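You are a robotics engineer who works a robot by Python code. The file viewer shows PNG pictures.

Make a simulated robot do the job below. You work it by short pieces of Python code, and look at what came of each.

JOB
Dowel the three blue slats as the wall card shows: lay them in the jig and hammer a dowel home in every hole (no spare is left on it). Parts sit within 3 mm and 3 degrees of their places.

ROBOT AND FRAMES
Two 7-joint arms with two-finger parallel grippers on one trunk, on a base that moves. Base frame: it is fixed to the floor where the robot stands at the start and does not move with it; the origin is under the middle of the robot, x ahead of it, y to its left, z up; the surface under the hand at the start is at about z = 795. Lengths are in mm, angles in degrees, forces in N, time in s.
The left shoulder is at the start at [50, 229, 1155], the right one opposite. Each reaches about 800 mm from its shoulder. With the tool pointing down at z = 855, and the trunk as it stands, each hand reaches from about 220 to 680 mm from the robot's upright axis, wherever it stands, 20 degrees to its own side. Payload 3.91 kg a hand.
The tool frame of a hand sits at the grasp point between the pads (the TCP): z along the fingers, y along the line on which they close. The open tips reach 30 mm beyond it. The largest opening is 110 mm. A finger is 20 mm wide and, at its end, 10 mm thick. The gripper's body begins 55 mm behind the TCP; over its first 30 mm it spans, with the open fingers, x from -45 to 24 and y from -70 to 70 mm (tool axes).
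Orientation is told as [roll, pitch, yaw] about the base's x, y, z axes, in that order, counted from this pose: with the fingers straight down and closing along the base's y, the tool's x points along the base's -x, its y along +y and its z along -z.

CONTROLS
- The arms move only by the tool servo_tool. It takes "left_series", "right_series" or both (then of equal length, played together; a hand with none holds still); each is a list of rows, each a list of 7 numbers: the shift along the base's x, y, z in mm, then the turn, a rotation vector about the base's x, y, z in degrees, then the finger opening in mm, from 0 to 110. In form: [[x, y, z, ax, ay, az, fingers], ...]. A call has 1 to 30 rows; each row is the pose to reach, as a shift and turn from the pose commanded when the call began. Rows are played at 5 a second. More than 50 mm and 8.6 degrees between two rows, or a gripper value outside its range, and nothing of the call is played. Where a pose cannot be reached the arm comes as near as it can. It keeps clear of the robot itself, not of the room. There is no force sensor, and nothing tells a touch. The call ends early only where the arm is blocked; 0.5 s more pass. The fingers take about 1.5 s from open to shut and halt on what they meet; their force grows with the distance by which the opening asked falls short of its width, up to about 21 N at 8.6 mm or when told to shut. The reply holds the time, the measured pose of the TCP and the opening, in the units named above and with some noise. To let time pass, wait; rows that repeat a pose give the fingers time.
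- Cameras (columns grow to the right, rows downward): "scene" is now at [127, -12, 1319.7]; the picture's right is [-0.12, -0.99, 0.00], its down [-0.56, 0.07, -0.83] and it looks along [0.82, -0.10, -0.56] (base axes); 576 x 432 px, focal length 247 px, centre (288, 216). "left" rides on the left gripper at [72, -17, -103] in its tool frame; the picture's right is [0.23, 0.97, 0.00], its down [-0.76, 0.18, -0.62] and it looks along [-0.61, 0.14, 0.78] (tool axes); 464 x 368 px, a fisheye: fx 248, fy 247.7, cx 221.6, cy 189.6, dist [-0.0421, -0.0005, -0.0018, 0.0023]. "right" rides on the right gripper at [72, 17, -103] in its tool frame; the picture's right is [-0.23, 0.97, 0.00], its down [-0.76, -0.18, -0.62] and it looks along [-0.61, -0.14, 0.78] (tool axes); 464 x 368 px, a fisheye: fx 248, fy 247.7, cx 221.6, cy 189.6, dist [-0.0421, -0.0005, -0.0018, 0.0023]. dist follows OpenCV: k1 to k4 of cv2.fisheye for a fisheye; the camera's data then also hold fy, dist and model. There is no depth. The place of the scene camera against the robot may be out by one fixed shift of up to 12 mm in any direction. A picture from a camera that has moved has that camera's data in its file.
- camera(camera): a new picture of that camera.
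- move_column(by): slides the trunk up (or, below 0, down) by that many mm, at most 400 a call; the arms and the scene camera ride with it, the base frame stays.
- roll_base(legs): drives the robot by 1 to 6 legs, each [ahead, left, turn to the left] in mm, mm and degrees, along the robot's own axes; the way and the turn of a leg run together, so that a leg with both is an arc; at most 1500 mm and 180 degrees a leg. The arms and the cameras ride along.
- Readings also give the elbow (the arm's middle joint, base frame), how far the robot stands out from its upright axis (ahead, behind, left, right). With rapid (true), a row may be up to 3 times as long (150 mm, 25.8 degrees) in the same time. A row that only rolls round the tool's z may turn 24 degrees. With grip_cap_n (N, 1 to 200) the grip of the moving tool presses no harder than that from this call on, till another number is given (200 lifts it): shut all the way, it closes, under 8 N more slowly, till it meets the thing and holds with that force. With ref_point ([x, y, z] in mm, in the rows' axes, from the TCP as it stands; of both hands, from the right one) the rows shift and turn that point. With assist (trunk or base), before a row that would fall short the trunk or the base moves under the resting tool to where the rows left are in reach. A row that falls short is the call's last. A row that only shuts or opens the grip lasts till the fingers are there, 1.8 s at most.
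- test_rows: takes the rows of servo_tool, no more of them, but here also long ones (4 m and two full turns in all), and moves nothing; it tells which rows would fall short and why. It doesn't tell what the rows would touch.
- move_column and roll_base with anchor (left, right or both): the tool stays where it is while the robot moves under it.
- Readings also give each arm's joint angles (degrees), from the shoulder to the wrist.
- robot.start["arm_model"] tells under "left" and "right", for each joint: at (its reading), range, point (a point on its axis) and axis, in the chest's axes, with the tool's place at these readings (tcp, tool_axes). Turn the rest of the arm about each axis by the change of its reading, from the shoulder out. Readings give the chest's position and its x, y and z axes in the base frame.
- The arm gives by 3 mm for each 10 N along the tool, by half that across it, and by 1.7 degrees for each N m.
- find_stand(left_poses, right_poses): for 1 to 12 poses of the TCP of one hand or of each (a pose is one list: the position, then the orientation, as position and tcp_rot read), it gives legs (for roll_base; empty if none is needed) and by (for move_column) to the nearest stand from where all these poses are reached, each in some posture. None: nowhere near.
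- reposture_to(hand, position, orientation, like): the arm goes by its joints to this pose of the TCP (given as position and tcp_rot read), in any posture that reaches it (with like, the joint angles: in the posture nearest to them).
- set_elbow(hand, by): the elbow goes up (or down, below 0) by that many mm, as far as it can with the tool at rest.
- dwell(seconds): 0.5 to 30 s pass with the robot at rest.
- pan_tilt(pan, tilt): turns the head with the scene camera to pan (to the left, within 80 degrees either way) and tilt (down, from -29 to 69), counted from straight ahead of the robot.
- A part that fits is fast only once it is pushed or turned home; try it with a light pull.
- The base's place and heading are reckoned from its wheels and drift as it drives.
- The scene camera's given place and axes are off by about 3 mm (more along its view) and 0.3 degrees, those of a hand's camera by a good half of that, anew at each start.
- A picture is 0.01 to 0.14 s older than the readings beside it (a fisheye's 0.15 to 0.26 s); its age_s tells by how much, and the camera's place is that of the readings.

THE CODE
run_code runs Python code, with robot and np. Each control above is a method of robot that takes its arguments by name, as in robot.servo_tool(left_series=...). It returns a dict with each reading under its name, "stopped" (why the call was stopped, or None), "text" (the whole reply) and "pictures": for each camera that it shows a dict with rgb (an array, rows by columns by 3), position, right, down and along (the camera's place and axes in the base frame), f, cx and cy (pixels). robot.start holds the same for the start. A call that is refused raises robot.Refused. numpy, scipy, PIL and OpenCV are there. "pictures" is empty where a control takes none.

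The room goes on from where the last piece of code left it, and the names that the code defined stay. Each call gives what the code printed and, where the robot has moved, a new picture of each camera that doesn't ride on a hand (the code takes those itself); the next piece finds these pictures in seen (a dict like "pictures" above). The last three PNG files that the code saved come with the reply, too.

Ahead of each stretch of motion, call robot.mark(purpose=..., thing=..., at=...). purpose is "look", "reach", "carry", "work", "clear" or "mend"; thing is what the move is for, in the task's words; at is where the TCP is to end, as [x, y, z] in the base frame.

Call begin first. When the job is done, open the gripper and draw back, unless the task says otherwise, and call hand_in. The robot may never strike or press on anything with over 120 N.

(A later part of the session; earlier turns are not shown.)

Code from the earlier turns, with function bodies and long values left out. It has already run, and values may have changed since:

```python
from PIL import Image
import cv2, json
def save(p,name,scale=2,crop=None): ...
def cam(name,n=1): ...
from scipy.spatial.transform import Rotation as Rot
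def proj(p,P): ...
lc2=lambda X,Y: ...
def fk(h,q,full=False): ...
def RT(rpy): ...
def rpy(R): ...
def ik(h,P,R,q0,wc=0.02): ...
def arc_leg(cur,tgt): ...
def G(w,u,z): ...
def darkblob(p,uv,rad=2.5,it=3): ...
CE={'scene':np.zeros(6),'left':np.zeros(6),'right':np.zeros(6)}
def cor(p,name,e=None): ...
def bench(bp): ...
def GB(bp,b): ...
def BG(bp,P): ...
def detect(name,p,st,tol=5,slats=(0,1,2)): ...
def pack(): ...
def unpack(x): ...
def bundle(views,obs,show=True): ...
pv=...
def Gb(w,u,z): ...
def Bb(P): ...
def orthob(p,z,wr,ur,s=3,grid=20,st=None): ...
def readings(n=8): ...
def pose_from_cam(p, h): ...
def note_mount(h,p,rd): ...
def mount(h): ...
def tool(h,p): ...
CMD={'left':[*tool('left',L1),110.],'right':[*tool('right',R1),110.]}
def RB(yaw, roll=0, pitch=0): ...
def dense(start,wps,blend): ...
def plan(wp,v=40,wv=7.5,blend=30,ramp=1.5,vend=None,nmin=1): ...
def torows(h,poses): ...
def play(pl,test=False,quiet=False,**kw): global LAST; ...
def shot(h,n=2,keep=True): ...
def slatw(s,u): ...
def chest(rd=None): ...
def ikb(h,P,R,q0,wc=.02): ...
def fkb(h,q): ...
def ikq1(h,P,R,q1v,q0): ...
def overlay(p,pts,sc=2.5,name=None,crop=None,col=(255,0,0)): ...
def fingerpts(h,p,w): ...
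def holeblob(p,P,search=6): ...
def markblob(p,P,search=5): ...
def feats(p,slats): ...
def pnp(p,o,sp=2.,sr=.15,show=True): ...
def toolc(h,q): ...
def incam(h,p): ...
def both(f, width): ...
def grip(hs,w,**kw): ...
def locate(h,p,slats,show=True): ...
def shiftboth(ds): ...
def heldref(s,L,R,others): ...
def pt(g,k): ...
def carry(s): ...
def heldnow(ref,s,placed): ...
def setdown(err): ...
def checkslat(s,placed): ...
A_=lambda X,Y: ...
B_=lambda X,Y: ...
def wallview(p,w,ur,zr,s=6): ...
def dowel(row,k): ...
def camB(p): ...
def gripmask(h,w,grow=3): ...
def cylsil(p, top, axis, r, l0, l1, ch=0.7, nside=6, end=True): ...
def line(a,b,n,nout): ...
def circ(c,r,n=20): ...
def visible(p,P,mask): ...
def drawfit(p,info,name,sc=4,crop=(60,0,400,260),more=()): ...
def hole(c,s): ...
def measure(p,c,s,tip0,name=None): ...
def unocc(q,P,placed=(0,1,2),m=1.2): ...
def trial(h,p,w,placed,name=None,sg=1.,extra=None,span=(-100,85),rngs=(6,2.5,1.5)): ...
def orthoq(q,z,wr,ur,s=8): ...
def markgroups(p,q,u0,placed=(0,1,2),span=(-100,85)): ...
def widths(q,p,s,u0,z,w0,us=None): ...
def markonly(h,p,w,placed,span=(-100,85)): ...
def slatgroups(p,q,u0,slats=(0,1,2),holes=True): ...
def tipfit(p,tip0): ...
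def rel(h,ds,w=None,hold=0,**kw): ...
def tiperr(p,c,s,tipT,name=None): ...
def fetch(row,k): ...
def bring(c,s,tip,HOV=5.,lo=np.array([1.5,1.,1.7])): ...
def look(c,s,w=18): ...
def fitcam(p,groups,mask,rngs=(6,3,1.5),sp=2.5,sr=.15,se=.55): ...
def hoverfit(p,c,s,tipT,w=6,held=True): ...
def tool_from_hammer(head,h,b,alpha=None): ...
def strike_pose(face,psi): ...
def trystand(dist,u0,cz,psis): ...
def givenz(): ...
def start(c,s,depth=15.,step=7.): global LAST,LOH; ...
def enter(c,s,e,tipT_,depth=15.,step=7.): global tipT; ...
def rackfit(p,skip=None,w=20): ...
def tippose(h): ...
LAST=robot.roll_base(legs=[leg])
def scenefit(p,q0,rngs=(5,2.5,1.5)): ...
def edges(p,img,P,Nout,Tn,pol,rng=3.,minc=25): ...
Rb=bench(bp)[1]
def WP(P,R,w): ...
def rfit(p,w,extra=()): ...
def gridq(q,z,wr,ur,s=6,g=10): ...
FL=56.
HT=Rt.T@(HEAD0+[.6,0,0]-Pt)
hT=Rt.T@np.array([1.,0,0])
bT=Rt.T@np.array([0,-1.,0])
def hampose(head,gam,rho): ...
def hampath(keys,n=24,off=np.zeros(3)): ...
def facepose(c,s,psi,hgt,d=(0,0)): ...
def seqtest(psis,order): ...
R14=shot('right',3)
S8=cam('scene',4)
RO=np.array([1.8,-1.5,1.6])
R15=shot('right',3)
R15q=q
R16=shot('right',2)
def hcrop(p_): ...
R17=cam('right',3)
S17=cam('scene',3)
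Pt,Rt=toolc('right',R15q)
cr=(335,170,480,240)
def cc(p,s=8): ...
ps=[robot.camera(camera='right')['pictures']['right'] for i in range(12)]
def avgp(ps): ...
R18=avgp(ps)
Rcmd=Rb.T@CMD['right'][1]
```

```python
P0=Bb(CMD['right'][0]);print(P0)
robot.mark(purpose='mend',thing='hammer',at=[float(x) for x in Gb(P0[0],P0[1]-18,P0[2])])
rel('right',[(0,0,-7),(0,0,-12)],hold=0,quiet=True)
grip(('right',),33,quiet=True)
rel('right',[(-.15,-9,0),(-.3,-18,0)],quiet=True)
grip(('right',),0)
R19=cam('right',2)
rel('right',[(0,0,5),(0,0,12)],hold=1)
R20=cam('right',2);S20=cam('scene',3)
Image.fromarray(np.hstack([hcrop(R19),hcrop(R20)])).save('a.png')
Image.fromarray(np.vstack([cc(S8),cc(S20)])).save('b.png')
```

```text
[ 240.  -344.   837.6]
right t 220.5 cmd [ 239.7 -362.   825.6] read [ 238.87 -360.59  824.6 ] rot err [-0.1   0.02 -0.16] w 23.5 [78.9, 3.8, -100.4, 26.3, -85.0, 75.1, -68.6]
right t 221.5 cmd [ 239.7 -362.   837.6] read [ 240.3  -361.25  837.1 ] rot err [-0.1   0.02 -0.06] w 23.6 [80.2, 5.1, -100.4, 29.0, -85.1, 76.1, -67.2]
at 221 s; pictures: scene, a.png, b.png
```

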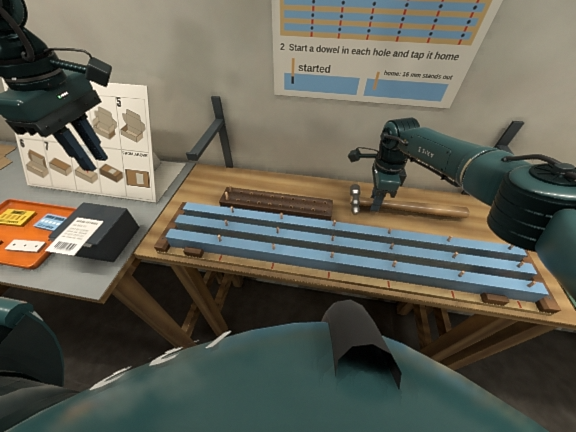

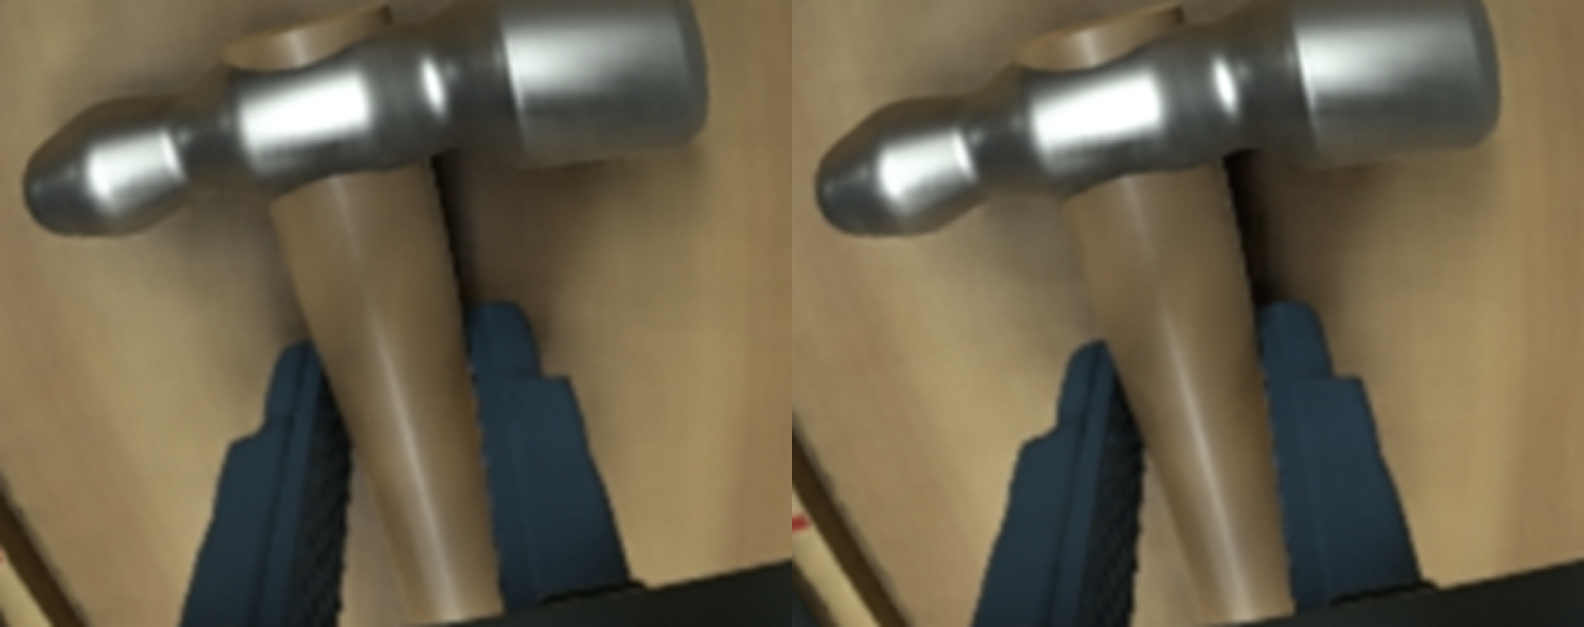

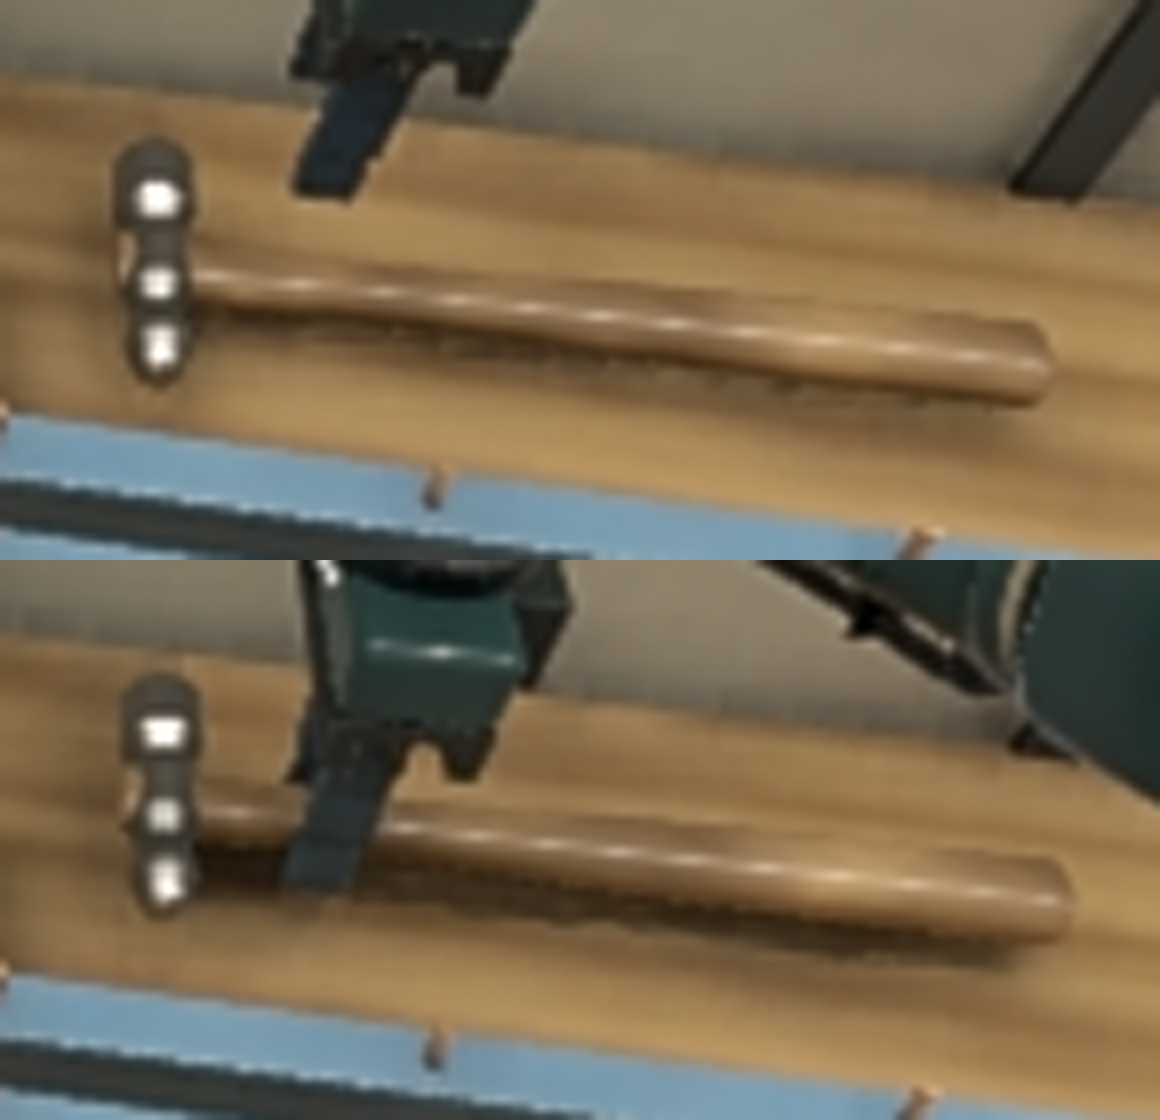

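```python
LAST=robot.dwell(seconds=1.0)
R21=cam('right',3);S21=cam('scene',3)
def hshift(a,b,box=(105,25,320,115)):
    A=cv2.cvtColor(a['rgb'],cv2.COLOR_RGB2GRAY).astype(np.float32);B=cv2.cvtColor(b['rgb'],cv2.COLOR_RGB2GRAY).astype(np.float32)
    out=[]
    for (x,y,r) in [(133,94,12),(193,73,18),(231,62,8),(275,60,20)]:
        T=A[y-r:y+r,x-r:x+r];M=np.array([[1,0,x-r],[0,1,y-r]],np.float32)
        cc_,M=cv2.findTransformECC(T,B,M,cv2.MOTION_TRANSLATION,(3,100,1e-6),None,3);out.append(M[:,2]-[x-r,y-r])
    return np.round(out,2)
print(hshift(R19,R20),hshift(R20,R21))
Image.fromarray(np.vstack([cc(S20),cc(S21)])).save('b.png')
save(R21,'a.png',3,(80,10,350,200))
```

```text
[[-0.05  0.09]
 [-0.13  0.05]
 [ 0.01 -0.04]
 [ 0.34  0.01]] [[ 0.03  0.15]
 [-0.1  -0.07]
 [-0.   -0.02]
 [ 0.36 -0.07]]
at 222 s; pictures: scene, b.png, a.png
```

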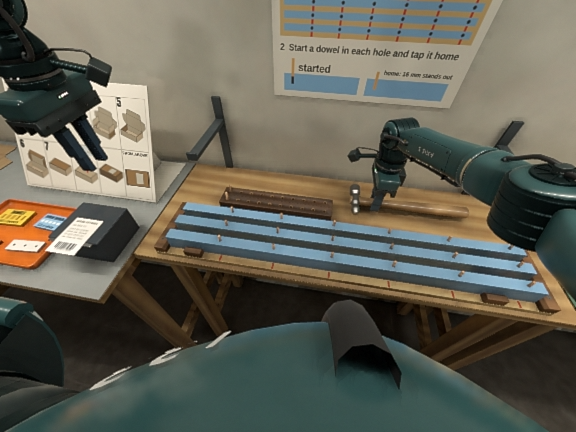

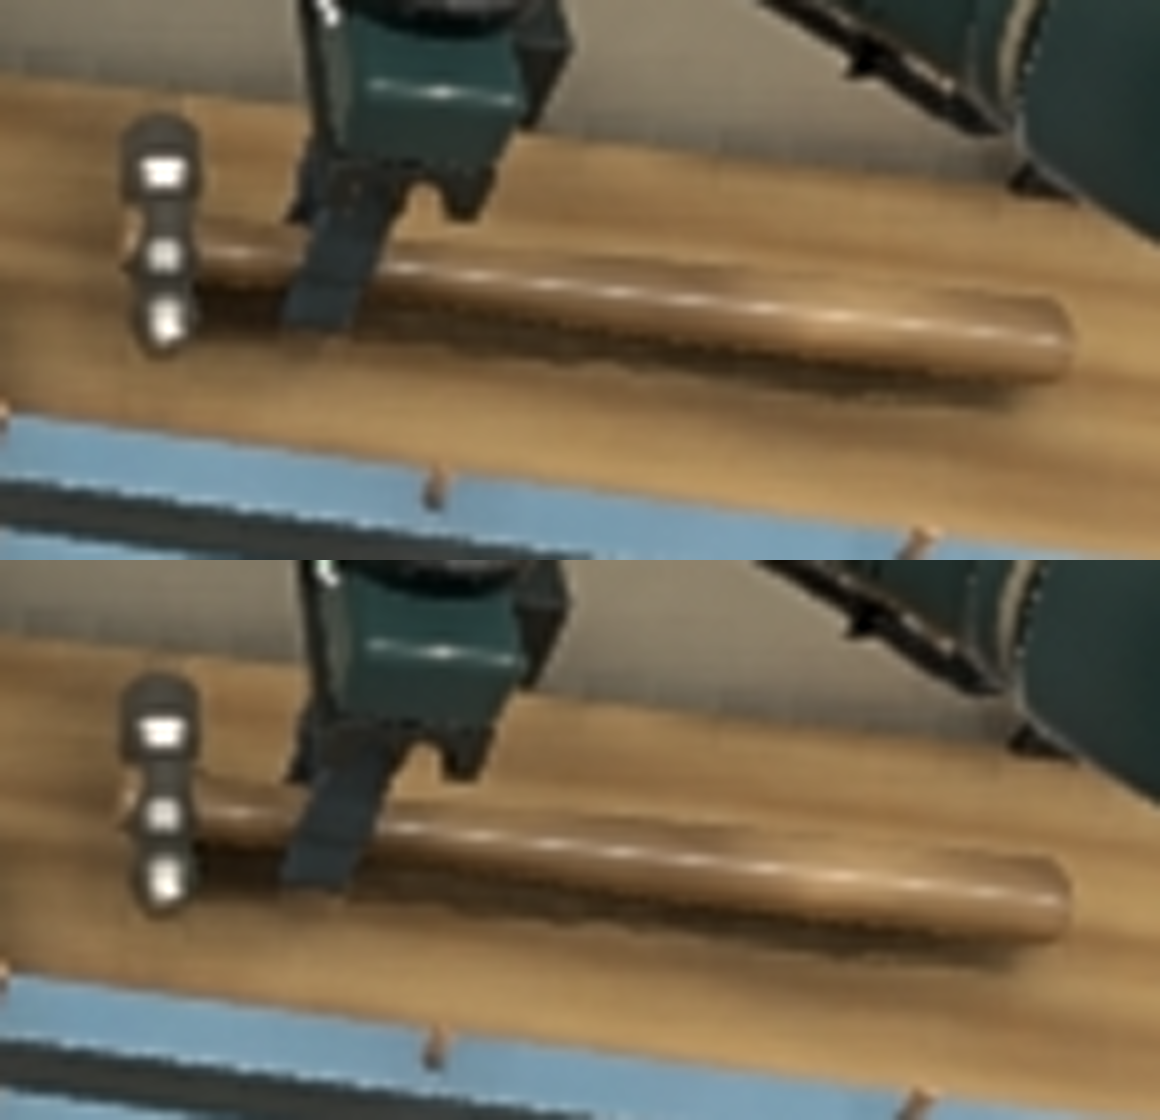

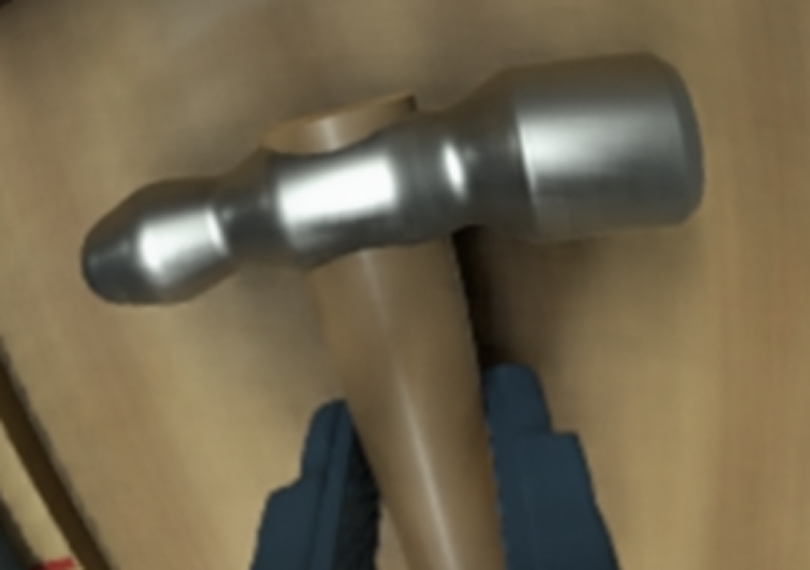

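```python
R19q=rfit(R19,23.5);R19q=R19q[0] if isinstance(R19q,tuple) else R19q
R21q=rfit(R21,23.5);R21q=R21q[0] if isinstance(R21q,tuple) else R21q
print(toolc('right',R19q)[0],toolc('right',R21q)[0])
Pt,Rt=toolc('right',R19q)
head0=np.array([237.3,-308.7,807.])
HT=Rt.T@(head0-Pt);hT=np.array([0,np.cos(np.radians(3)),-np.sin(np.radians(3))]);bT=np.array([-1.,0,0]);RHT=np.c_[hT,bT,np.cross(hT,bT)];print(HT)
def headov(p,H,Rh,name='a.png',s=5,crop=(90,10,340,170)):
    q=incam('right',p);im=cv2.resize(p['rgb'][crop[1]:crop[3],crop[0]:crop[2]],None,fx=s,fy=s,interpolation=cv2.INTER_CUBIC).copy()
    a=np.linspace(0,2*np.pi,60)
    for t,r in [(56,12.5),(53,14.5),(26,14.5),(-33,10.5),(-47,7),(-51,1)]:
        X=H+t*Rh[:,0]+r*(np.outer(np.cos(a),Rh[:,1])+np.outer(np.sin(a),Rh[:,2]))
        for x in X:
            u=np.ravel(proj(q,x));cv2.circle(im,(int((u[0]-crop[0]+.5)*s),int((u[1]-crop[1]+.5)*s)),1,(255,0,0),-1)
    for t in np.arange(-18,60,2.):
        for e in(-12,0,12):
            u=np.ravel(proj(q,H+t*Rh[:,1]+e*Rh[:,0]));cv2.circle(im,(int((u[0]-crop[0]+.5)*s),int((u[1]-crop[1]+.5)*s)),1,(0,255,0),-1)
    Image.fromarray(im).save(name)
headov(R21,HT,RHT)
```

```text
[ 238.62 -360.27  824.36] [ 238.91 -360.22  836.06]
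[51.61 -0.63 17.28]
at 222 s; pictures: a.png
```

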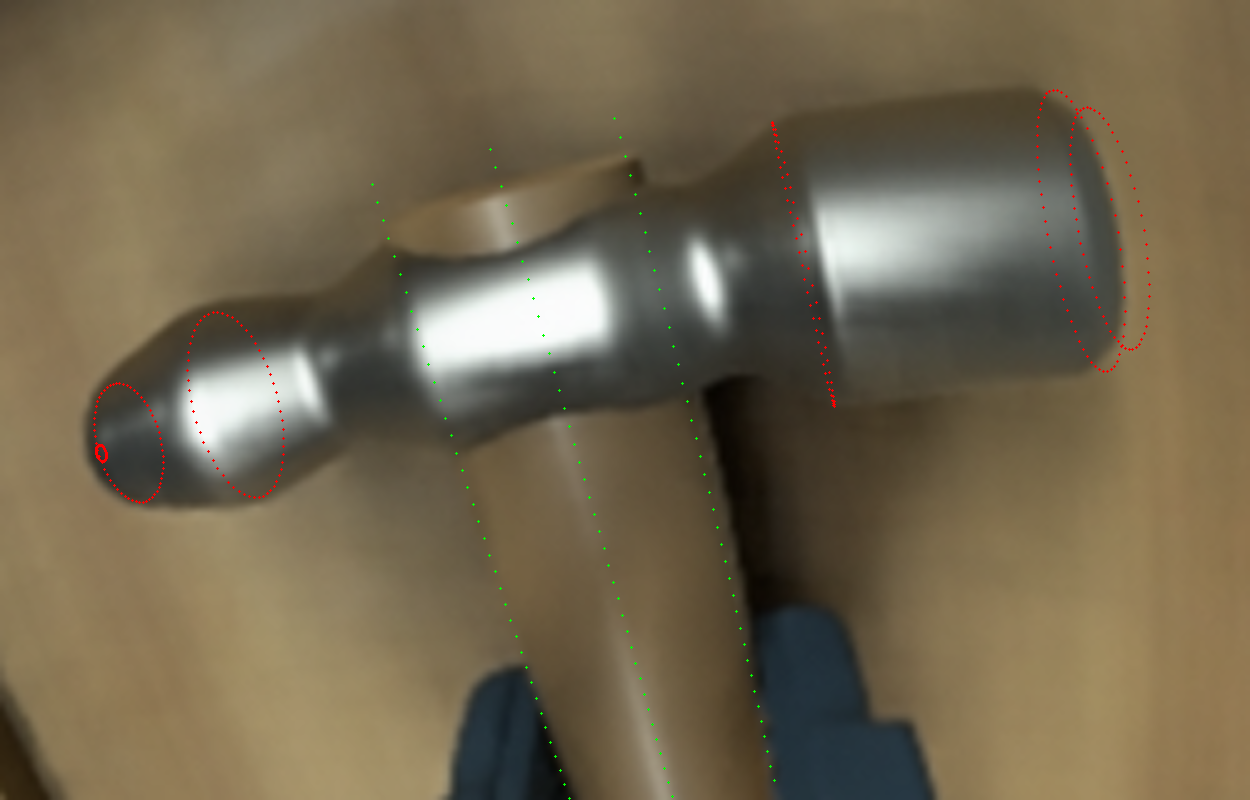

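```python
S=camB(cor(S21,'scene',CE['scene']+pv[3]))
Sq=scenefit(S21,S);Sq=Sq[0] if isinstance(Sq,tuple) else Sq
print(S['position'],Sq['position'])
PL=Bb(LAST['left_position']);RL=Rb.T@RT(LAST['left_tcp_rot']);print(PL,RL)
def boxpts(x0,x1,y0,y1,zs,n=15):
    o=[]
    for z in zs:
        for t in np.linspace(0,1,n):
            o+=[[x0+(x1-x0)*t,y0,z],[x0+(x1-x0)*t,y1,z],[x0,y0+(y1-y0)*t,z],[x1,y0+(y1-y0)*t,z]]
    return np.array(o)
pts=np.vstack([boxpts(-24,24,-54,54,[-57,-87,-120]),boxpts(-10,10,-20,20,[30],5)])
im=overlay(Sq,PL+pts@RL.T,sc=7,crop=(0,0,140,185))
im2=overlay(Sq,[],sc=7,crop=(0,0,140,185))
Image.fromarray(np.hstack([im,im2])).save('a.png')
```

```text
[-282.32 -204.87 1299.17] [-282.67 -204.54 1298.74]
[  11.86  184.72 1069.  ] [[-0. -1.  0.]
 [-1.  0. -0.]
 [ 0. -0. -1.]]
at 222 s; pictures: a.png
```

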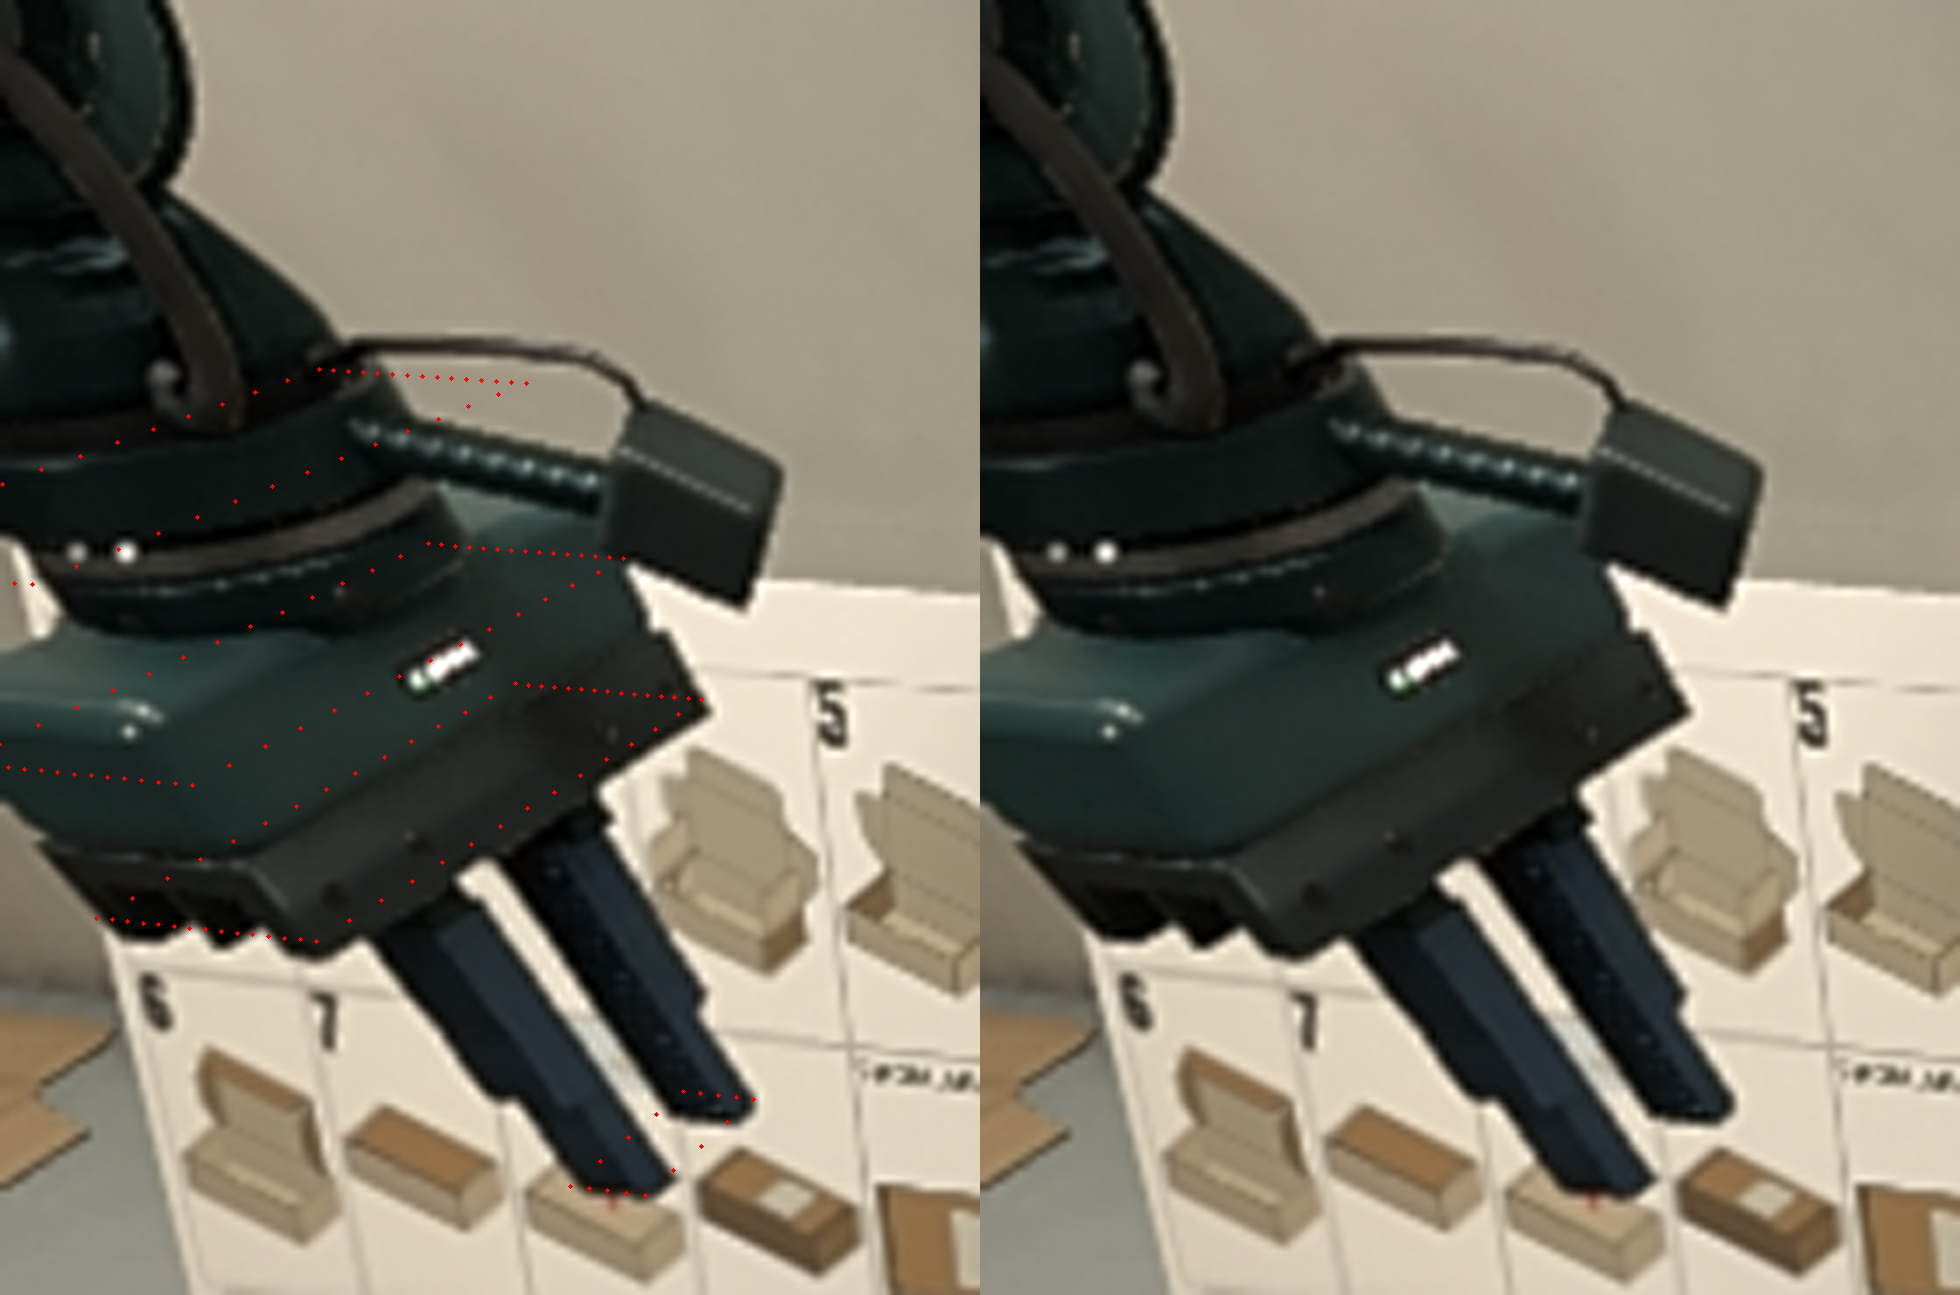

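```python
hT=np.array([0,1.,0]);RHT=np.c_[hT,bT,np.cross(hT,bT)];FL=54.5
RO=Bb(CMD['right'][0])-toolc('right',R21q)[0];print('RO',RO)
RHO=84
def facepose(c,s,psi,hgt,d=(0,0)):
    P,R=hampose([0,0,0],-270+psi,RHO);f=P+R@(HT+FL*hT)
    return WP(P-f+hole(c,s)+[d[0],d[1],16+hgt]+RO,R,0)
Pn=Bb(CMD['right'][0])-RO;Rn=Rb.T@CMD['right'][1];hn=Pn+Rn@HT;bn=Rn@bT;g0=np.degrees(np.arctan2(bn[1],bn[0]));print(hn,g0,hole(0,0))
PSI=[80,66,56,52,50,50]
Pf,Rf,_=facepose(0,2,80,45);hf=Bb(Pf)-RO+Rb.T@Rf@HT;print(hf)
keys=[[*hn,g0,0],[*(hn+[-3,0,50]),g0-3,0],[200,-290,945,-128,8],[165,-225,980,-168,42],[130,-100,985,-190,74],[*hf,-190,RHO]]
path=hampath(keys,n=22)
def hw(k):
    P,R=hampose(k[:3],k[3],k[4]);return WP(P+RO,R,0)
plc=plan({'right':[hw(k) for k in path]},v=35,wv=6.5,blend=8,ramp=2.5)
print(len(plc['right']))
for P,R,w in plc['right']:
    Pb=Bb(P)-RO;Rr=Rb.T@R;H=Pb+Rr@HT
    print(np.round(Pb),'butt',np.round(H+295*Rr@bT),'face',np.round(H+FL*Rr@hT),'wrist',np.round(Pb-200*Rr[:,2]))
play(plc,test=True)
```

```text
RO [ 0.79 -1.78  1.54]
[ 237.38 -308.63  818.79] -89.00000000000001 [ 21.23   0.1  845.13]
[112.39   6.06 960.34]
28
[ 238. -360.  843.] butt [ 240. -604.  825.] face [ 292. -308.  825.] wrist [ 238. -360. 1043.]
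[ 236. -360.  863.] butt [ 234. -604.  846.] face [ 291. -309.  846.] wrist [ 236. -360. 1063.]
[ 230. -360.  894.] butt [ 213. -603.  877.] face [ 287. -312.  877.] wrist [ 230. -360. 1094.]
[ 219. -357.  916.] butt [ 177. -597.  899.] face [ 281. -315.  898.] wrist [ 222. -358. 1116.]
[ 208. -353.  930.] butt [ 140. -587.  912.] face [ 273. -318.  911.] wrist [ 215. -356. 1130.]
[ 197. -349.  941.] butt [ 105. -574.  923.] face [ 266. -321.  920.] wrist [ 208. -353. 1140.]
[ 187. -343.  950.] butt [  70. -557.  932.] face [ 257. -322.  928.] wrist [ 202. -351. 1149.]
[ 177. -337.  957.] butt [  38. -537.  940.] face [ 249. -323.  934.] wrist [ 196. -350. 1156.]
[ 168. -330.  964.] butt [   9. -514.  947.] face [ 240. -323.  939.] wrist [ 191. -350. 1162.]
[ 160. -322.  970.] butt [ -17. -490.  954.] face [ 231. -321.  943.] wrist [ 188. -351. 1166.]
[ 153. -314.  976.] butt [ -39. -464.  959.] face [ 223. -318.  945.] wrist [ 186. -354. 1169.]
[ 146. -305.  980.] butt [ -58. -437.  964.] face [ 214. -313.  947.] wrist [ 183. -359. 1170.]
[ 140. -295.  984.] butt [ -75. -409.  968.] face [ 206. -307.  947.] wrist [ 179. -364. 1168.]
[ 135. -285.  987.] butt [ -89. -381.  972.] face [ 199. -299.  947.] wrist [ 174. -369. 1165.]
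[ 129. -274.  990.] butt [-101. -352.  975.] face [ 191. -290.  946.] wrist [ 167. -374. 1159.]
[ 124. -262.  991.] butt [-113. -322.  978.] face [ 183. -279.  945.] wrist [ 158. -377. 1152.]
[ 118. -249.  992.] butt [-122. -290.  979.] face [ 174. -266.  944.] wrist [ 146. -378. 1142.]
[ 112. -234.  993.] butt [-131. -256.  981.] face [ 166. -251.  942.] wrist [ 132. -377. 1131.]
[ 106. -217.  992.] butt [-138. -221.  982.] face [ 159. -234.  940.] wrist [ 117. -372. 1119.]
[ 100. -199.  992.] butt [-144. -185.  983.] face [ 151. -215.  938.] wrist [ 100. -364. 1105.]
[  93. -177.  992.] butt [-149. -147.  984.] face [ 144. -192.  936.] wrist [  83. -351. 1090.]
[  87. -153.  991.] butt [-153. -107.  984.] face [ 137. -165.  935.] wrist [  65. -334. 1073.]
[  80. -123.  990.] butt [-158.  -67.  985.] face [ 131. -132.  933.] wrist [  49. -310. 1053.]
[ 73. -90. 986.] butt [-164.  -31.  983.] face [124. -95. 930.] wrist [  39. -281. 1034.]
[ 67. -58. 979.] butt [-170.    1.  976.] face [119. -60. 923.] wrist [  33. -252. 1015.]
[ 62. -27. 970.] butt [-174.   32.  968.] face [115. -27. 914.] wrist [  28. -223.  997.]
[ 60.  -8. 964.] butt [-177.   51.  962.] face [112.  -6. 908.] wrist [  25. -204.  986.]
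[ 59.  -2. 962.] butt [-178.   57.  960.] face [111.   0. 906.] wrist [  24. -198.  982.]
every row is in reach
at 222 s; pictures: scene
```

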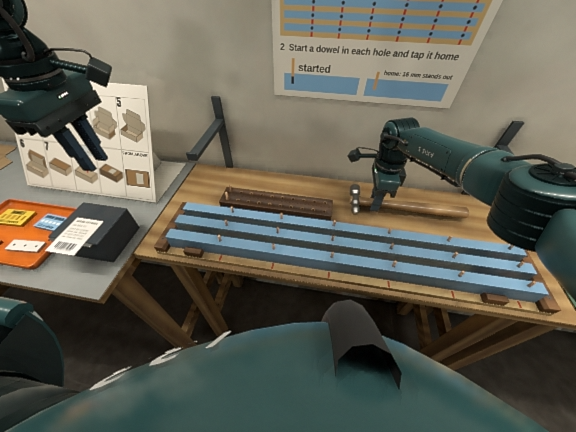

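```python
robot.mark(purpose='carry',thing='hammer',at=[float(x) for x in Pf])
plc['right']+= [plc['right'][-1]]
play(plc)
R22=cam('right',3)
save(R22,'a.png',2.5)
print(hshift(R21,R22))
```

```text
right t 228.7 cmd [ 59.36  -3.74 963.05] read [ 59.65  -1.73 962.5 ] rot err [-0.38  0.14  0.14] w 23.2 [59.7, 7.5, -83.0, 83.4, -70.5, 8.2, 40.1]
Traceback (most recent call last):
  File "code97", line 6, in <module>
    print(hshift(R21,R22))
          ~~~~~~^^^^^^^^^
  File "code93", line 8, in hshift
    cc_,M=cv2.findTransformECC(T,B,M,cv2.MOTION_TRANSLATION,(3,100,1e-6),None,3);out.append(M[:,2]-[x-r,y-r])
          ~~~~~~~~~~~~~~~~~~~~^^^^^^^^^^^^^^^^^^^^^^^^^^^^^^^^^^^^^^^^^^^^^^^^^^
cv2.error: OpenCV(4.12.0) /io/opencv/modules/video/src/ecc.cpp:589: error: (-7:Iterations do not converge) The algorithm stopped before its convergence. The correlation is going to be minimized. Images may be uncorrelated or non-overlapped in function 'findTransformECC'
at 229 s; pictures: scene, a.png
```

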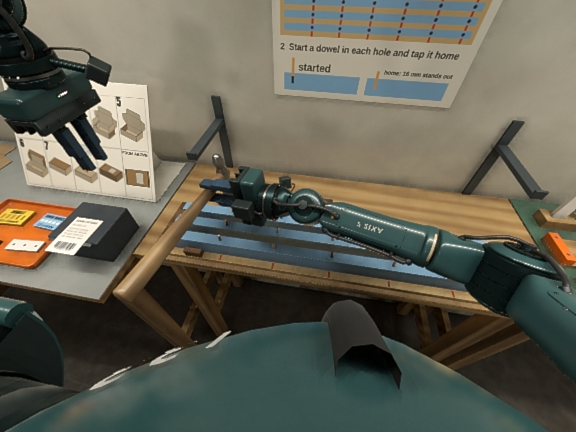

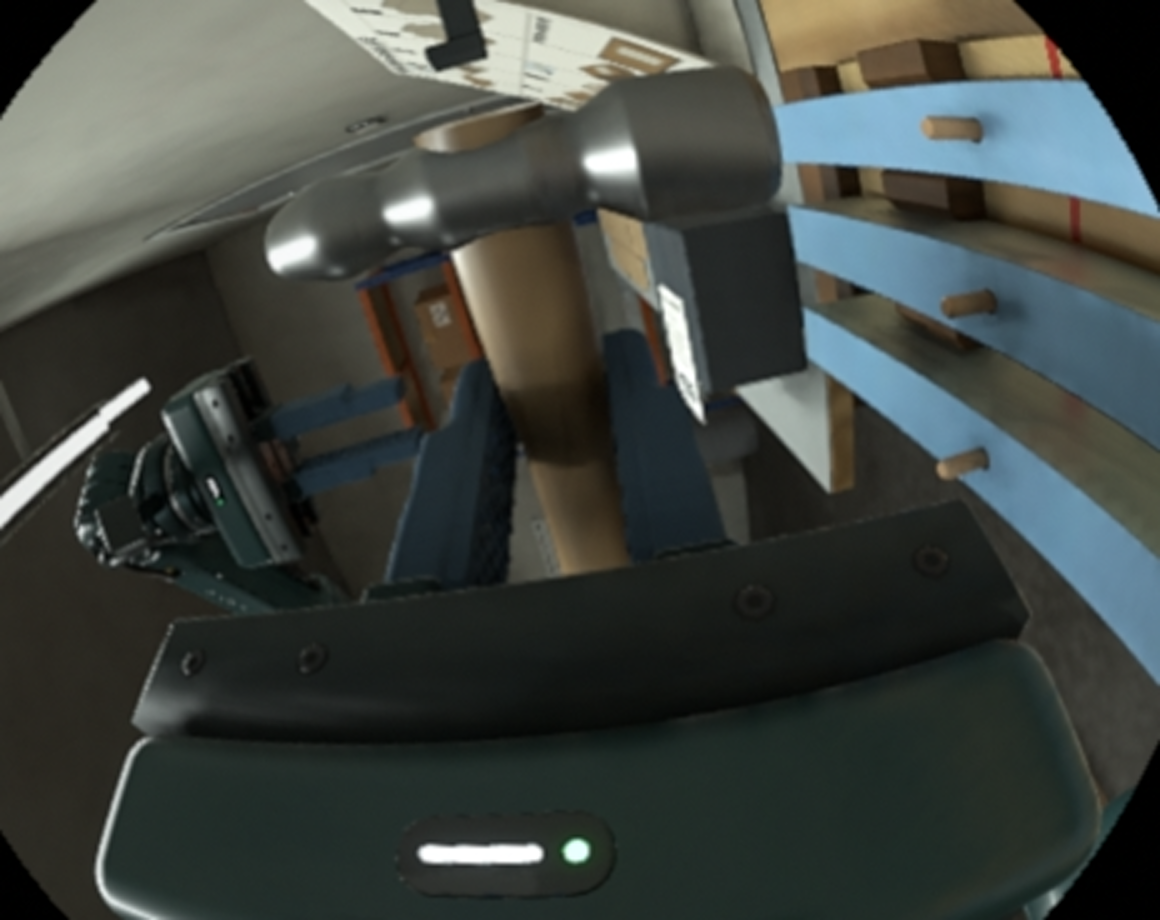

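```python
headov(R22,HT,RHT,'a.png')
q=camB(cor(R22,'right'))
print(toolc('right',q)[0],'elbow',Bb(LAST['right_elbow']))
def dowpts(cs,r=4,zs=(0,16)):
    a=np.linspace(0,2*np.pi,10)[:-1];o=[]
    for c,s in cs:
        for z in zs: o+=list(hole(c,s)+np.c_[r*np.cos(a),r*np.sin(a),z+0*a])
    return o
overlay(q,dowpts([(0,0),(0,1),(0,2)]),sc=6,name='b.png',crop=(300,20,464,220))
overlay(Sq,[toolc('right',q)[0]+toolc('right',q)[1]@(HT+t*bT) for t in range(0,300,20)],sc=1)
S22=cam('scene',3);q2=camB(cor(S22,'scene',CE['scene']+pv[3]))
Pt,Rt=toolc('right',q)
overlay(q2,[Pt+Rt@(HT+t*bT) for t in range(0,300,15)]+[Pt+Rt@(HT+t*hT) for t in range(-50,56,15)],sc=5,name='c.png',crop=(90,130,330,330));
```

```text
[ 61.59  -3.84 962.27] elbow [ -72.92 -472.98 1000.3 ]
at 229 s; pictures: a.png, b.png, c.png
```

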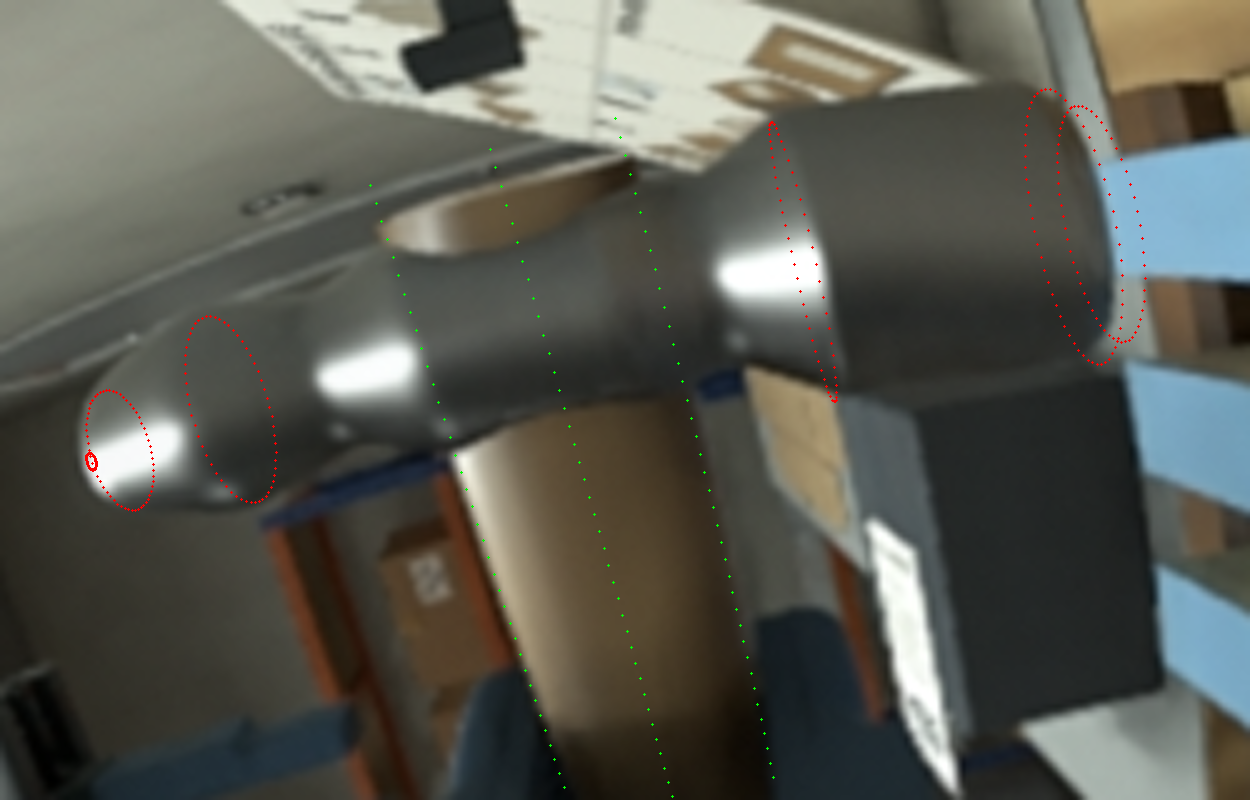

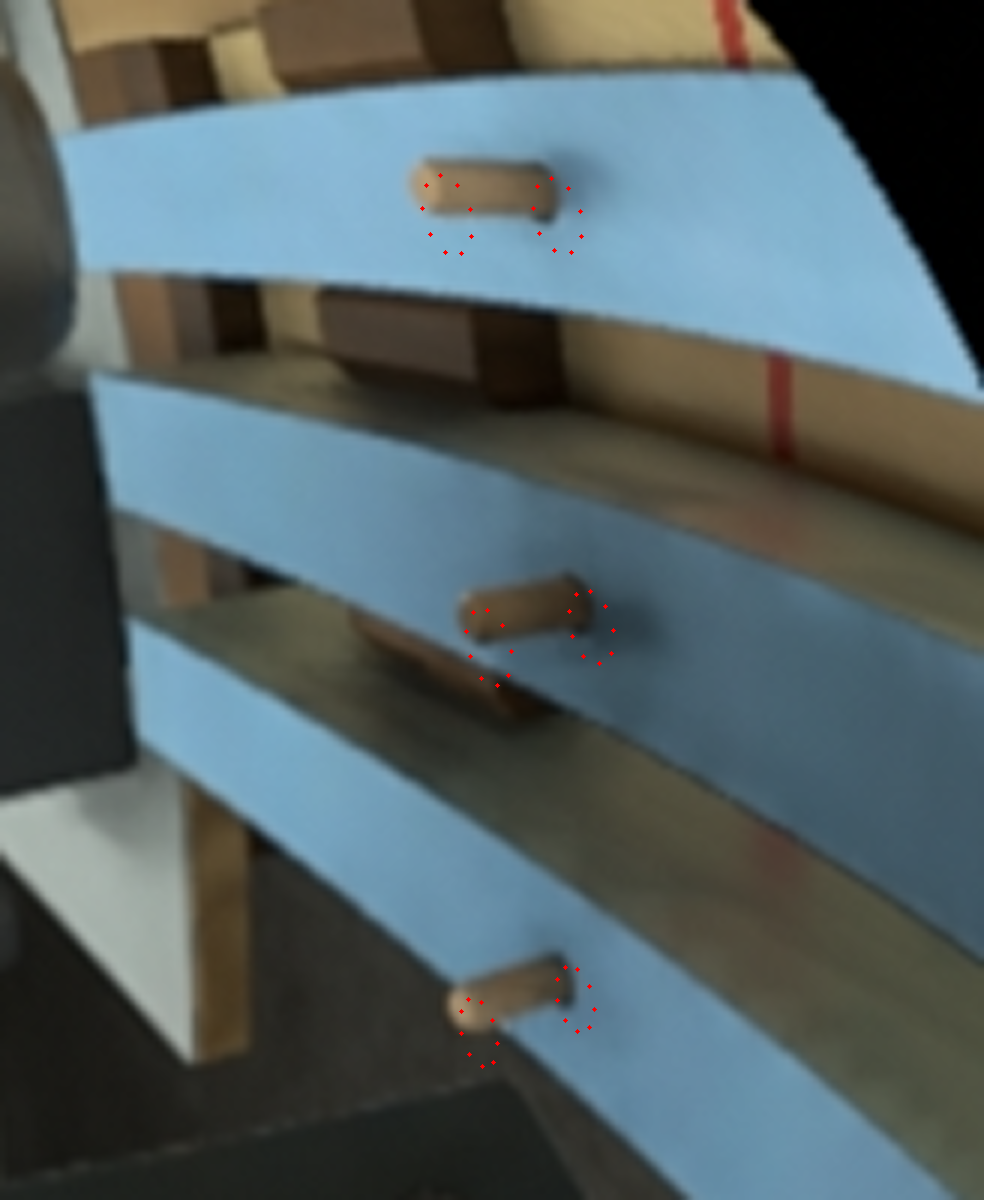

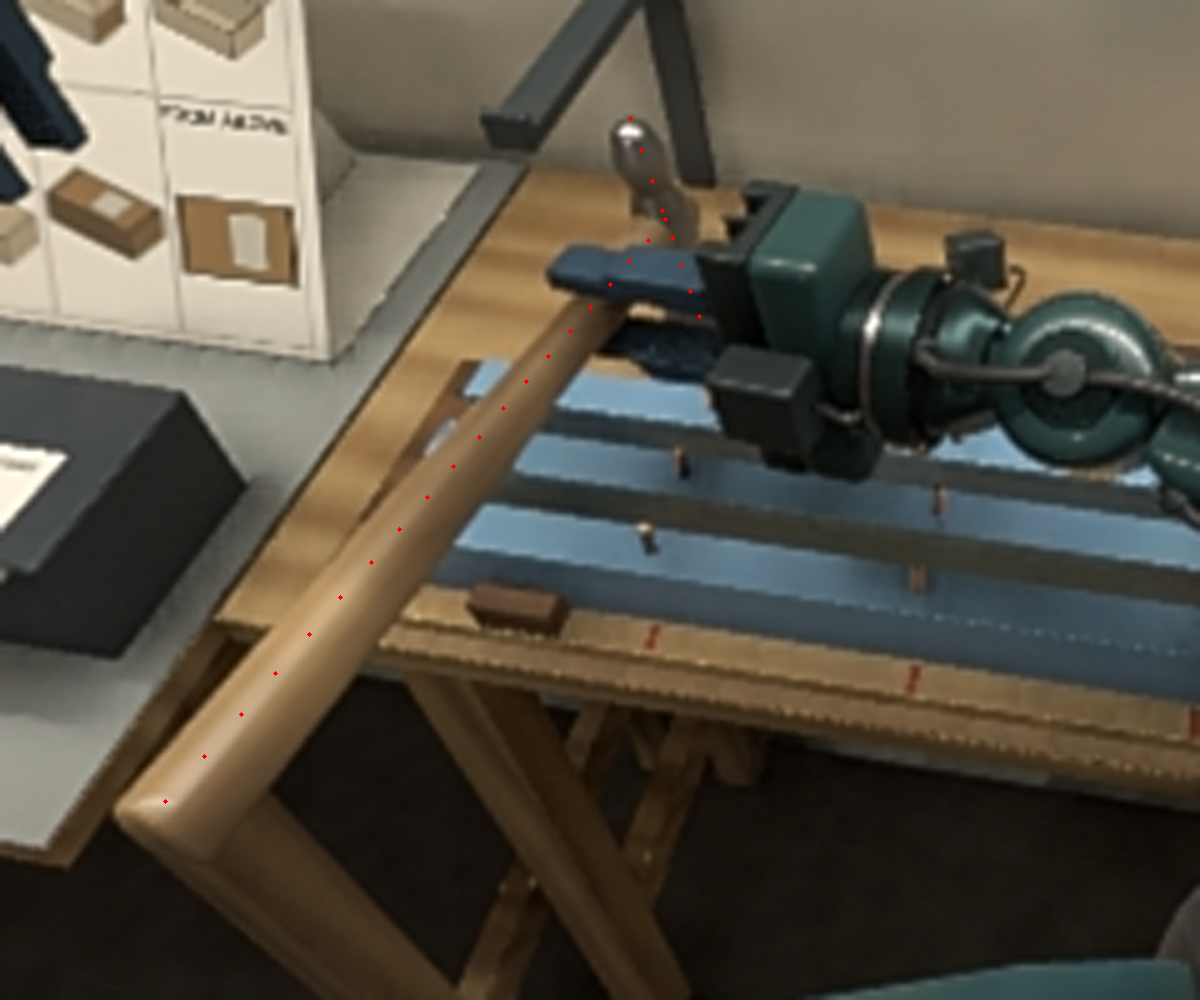

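```python
from scipy.optimize import least_squares
def c2o(u,v,s=6,o=(300,20)): return np.array([(u+.5)/s-.5+o[0],(v+.5)/s-.5+o[1]])
obs=[(hole(0,2)+[0,0,15.8],c2o(430,186)),(hole(0,2),c2o(547,192)),(hole(0,1)+[0,0,15.8],c2o(473,619)),(hole(0,1),c2o(578,601)),(hole(0,0)+[0,0,15.8],c2o(464,1007)),(hole(0,0),c2o(563,979))]
def res(d):
    q_=dict(q);q_['position']=q['position']+d
    return np.concatenate([proj(q_,X)-u for X,u in obs])
r_=least_squares(res,np.zeros(3));print(r_.x,np.round(r_.fun,1))
qa=dict(q);qa['position']=q['position']+r_.x
qr=rfit(R22,23.2);qr=qr[0] if isinstance(qr,tuple) else qr
for q_ in(q,qa,qr):
    Pt,Rt=toolc('right',q_);print(Pt,'face-dowel',Pt+Rt@(HT+53.8*hT)-hole(0,2)-[0,0,16.2])
overlay(qr,dowpts([(0,0),(0,1),(0,2)],r=3),sc=6,name='b.png',crop=(300,20,464,220));
```

```text
[-2.71 -1.09 -1.09] [-0.2  0.4 -1.2 -0.4  0.4  0.2 -0.   0.1  0.9  0.4  0.4 -0.3]
[ 61.59  -3.84 962.27] face-dowel [ 2.8  -2.08 46.01]
[ 58.88  -4.93 961.18] face-dowel [ 0.09 -3.17 44.93]
[ 59.19  -4.41 960.59] face-dowel [ 0.38 -2.47 44.33]
at 229 s; pictures: b.png
```

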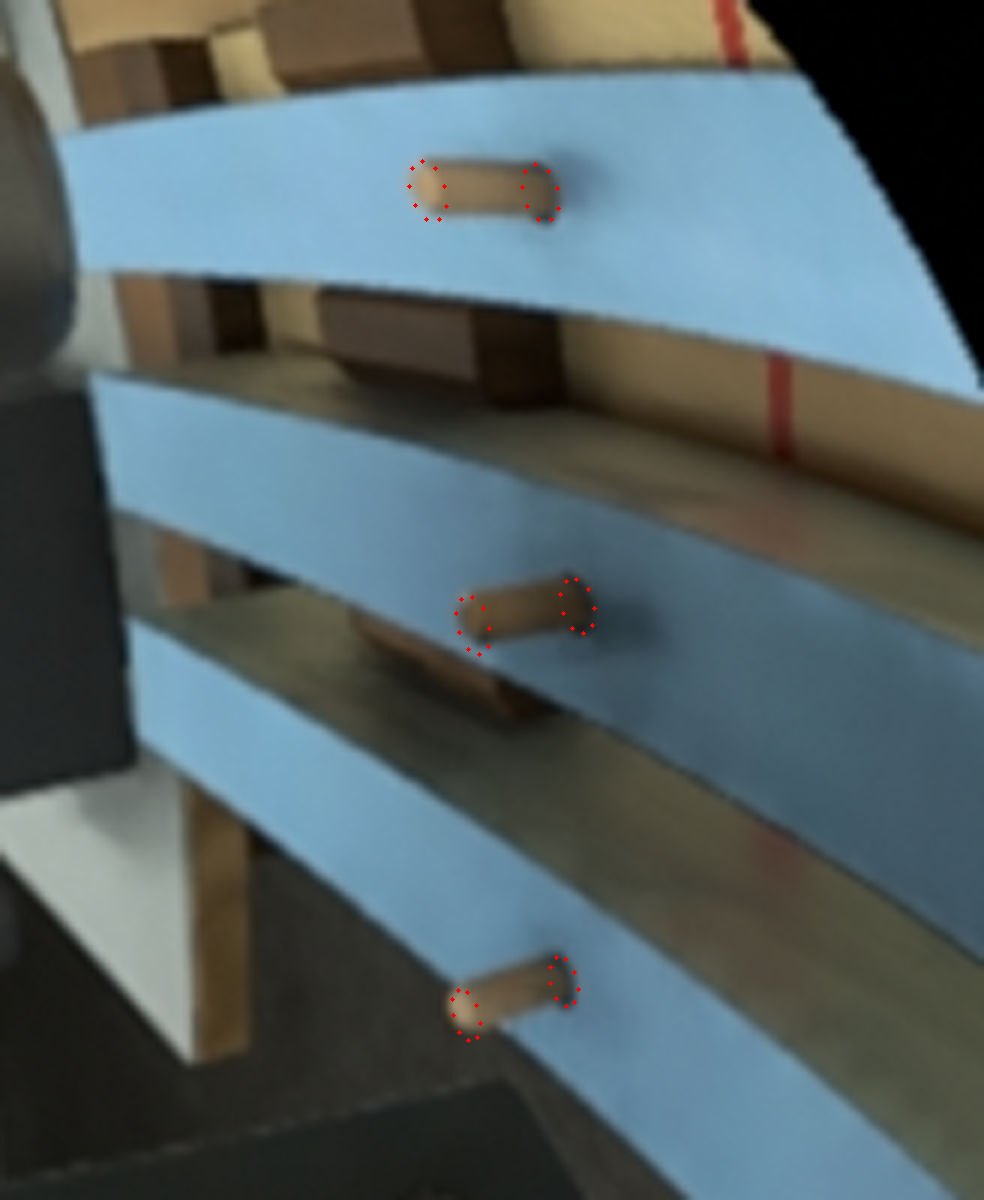

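```python
FL=53.8;RO=np.array([.3,.9,2.3])
def fp(c,s,h,psi=None,d=(0,0)): return facepose(c,s,PSI[c] if psi is None else psi,h,d)
robot.mark(purpose='work',thing='dowel',at=[float(x) for x in fp(0,2,-7)[0]])
play({'right':[fp(0,2,65),fp(0,2,80),fp(0,2,-7),fp(0,2,-7)]},rapid=True)
R23=cam('right',3)
save(R23,'a.png',2.5);headov(R23,HT,RHT,'b.png',crop=(110,10,390,170),s=4.5)
qr=rfit(R23,23.2);qr=qr[0] if isinstance(qr,tuple) else qr
Pt,Rt=toolc('right',qr);print(Pt,'face-dowel',Pt+Rt@(HT+FL*hT)-hole(0,2)-[0,0,16.2])
```

```text
right t 230.0 cmd [ 58.86  -1.13 911.12] read [ 57.89  -1.54 914.1 ] rot err [-0.19 -1.1   0.14] w 23.5 [47.5, 4.6, -74.4, 77.0, -64.5, 14.9, 19.0]
[ 57.43  -3.31 912.9 ] face-dowel [-0.08 -0.95 -2.07]
at 230 s; pictures: scene, a.png, b.png
```

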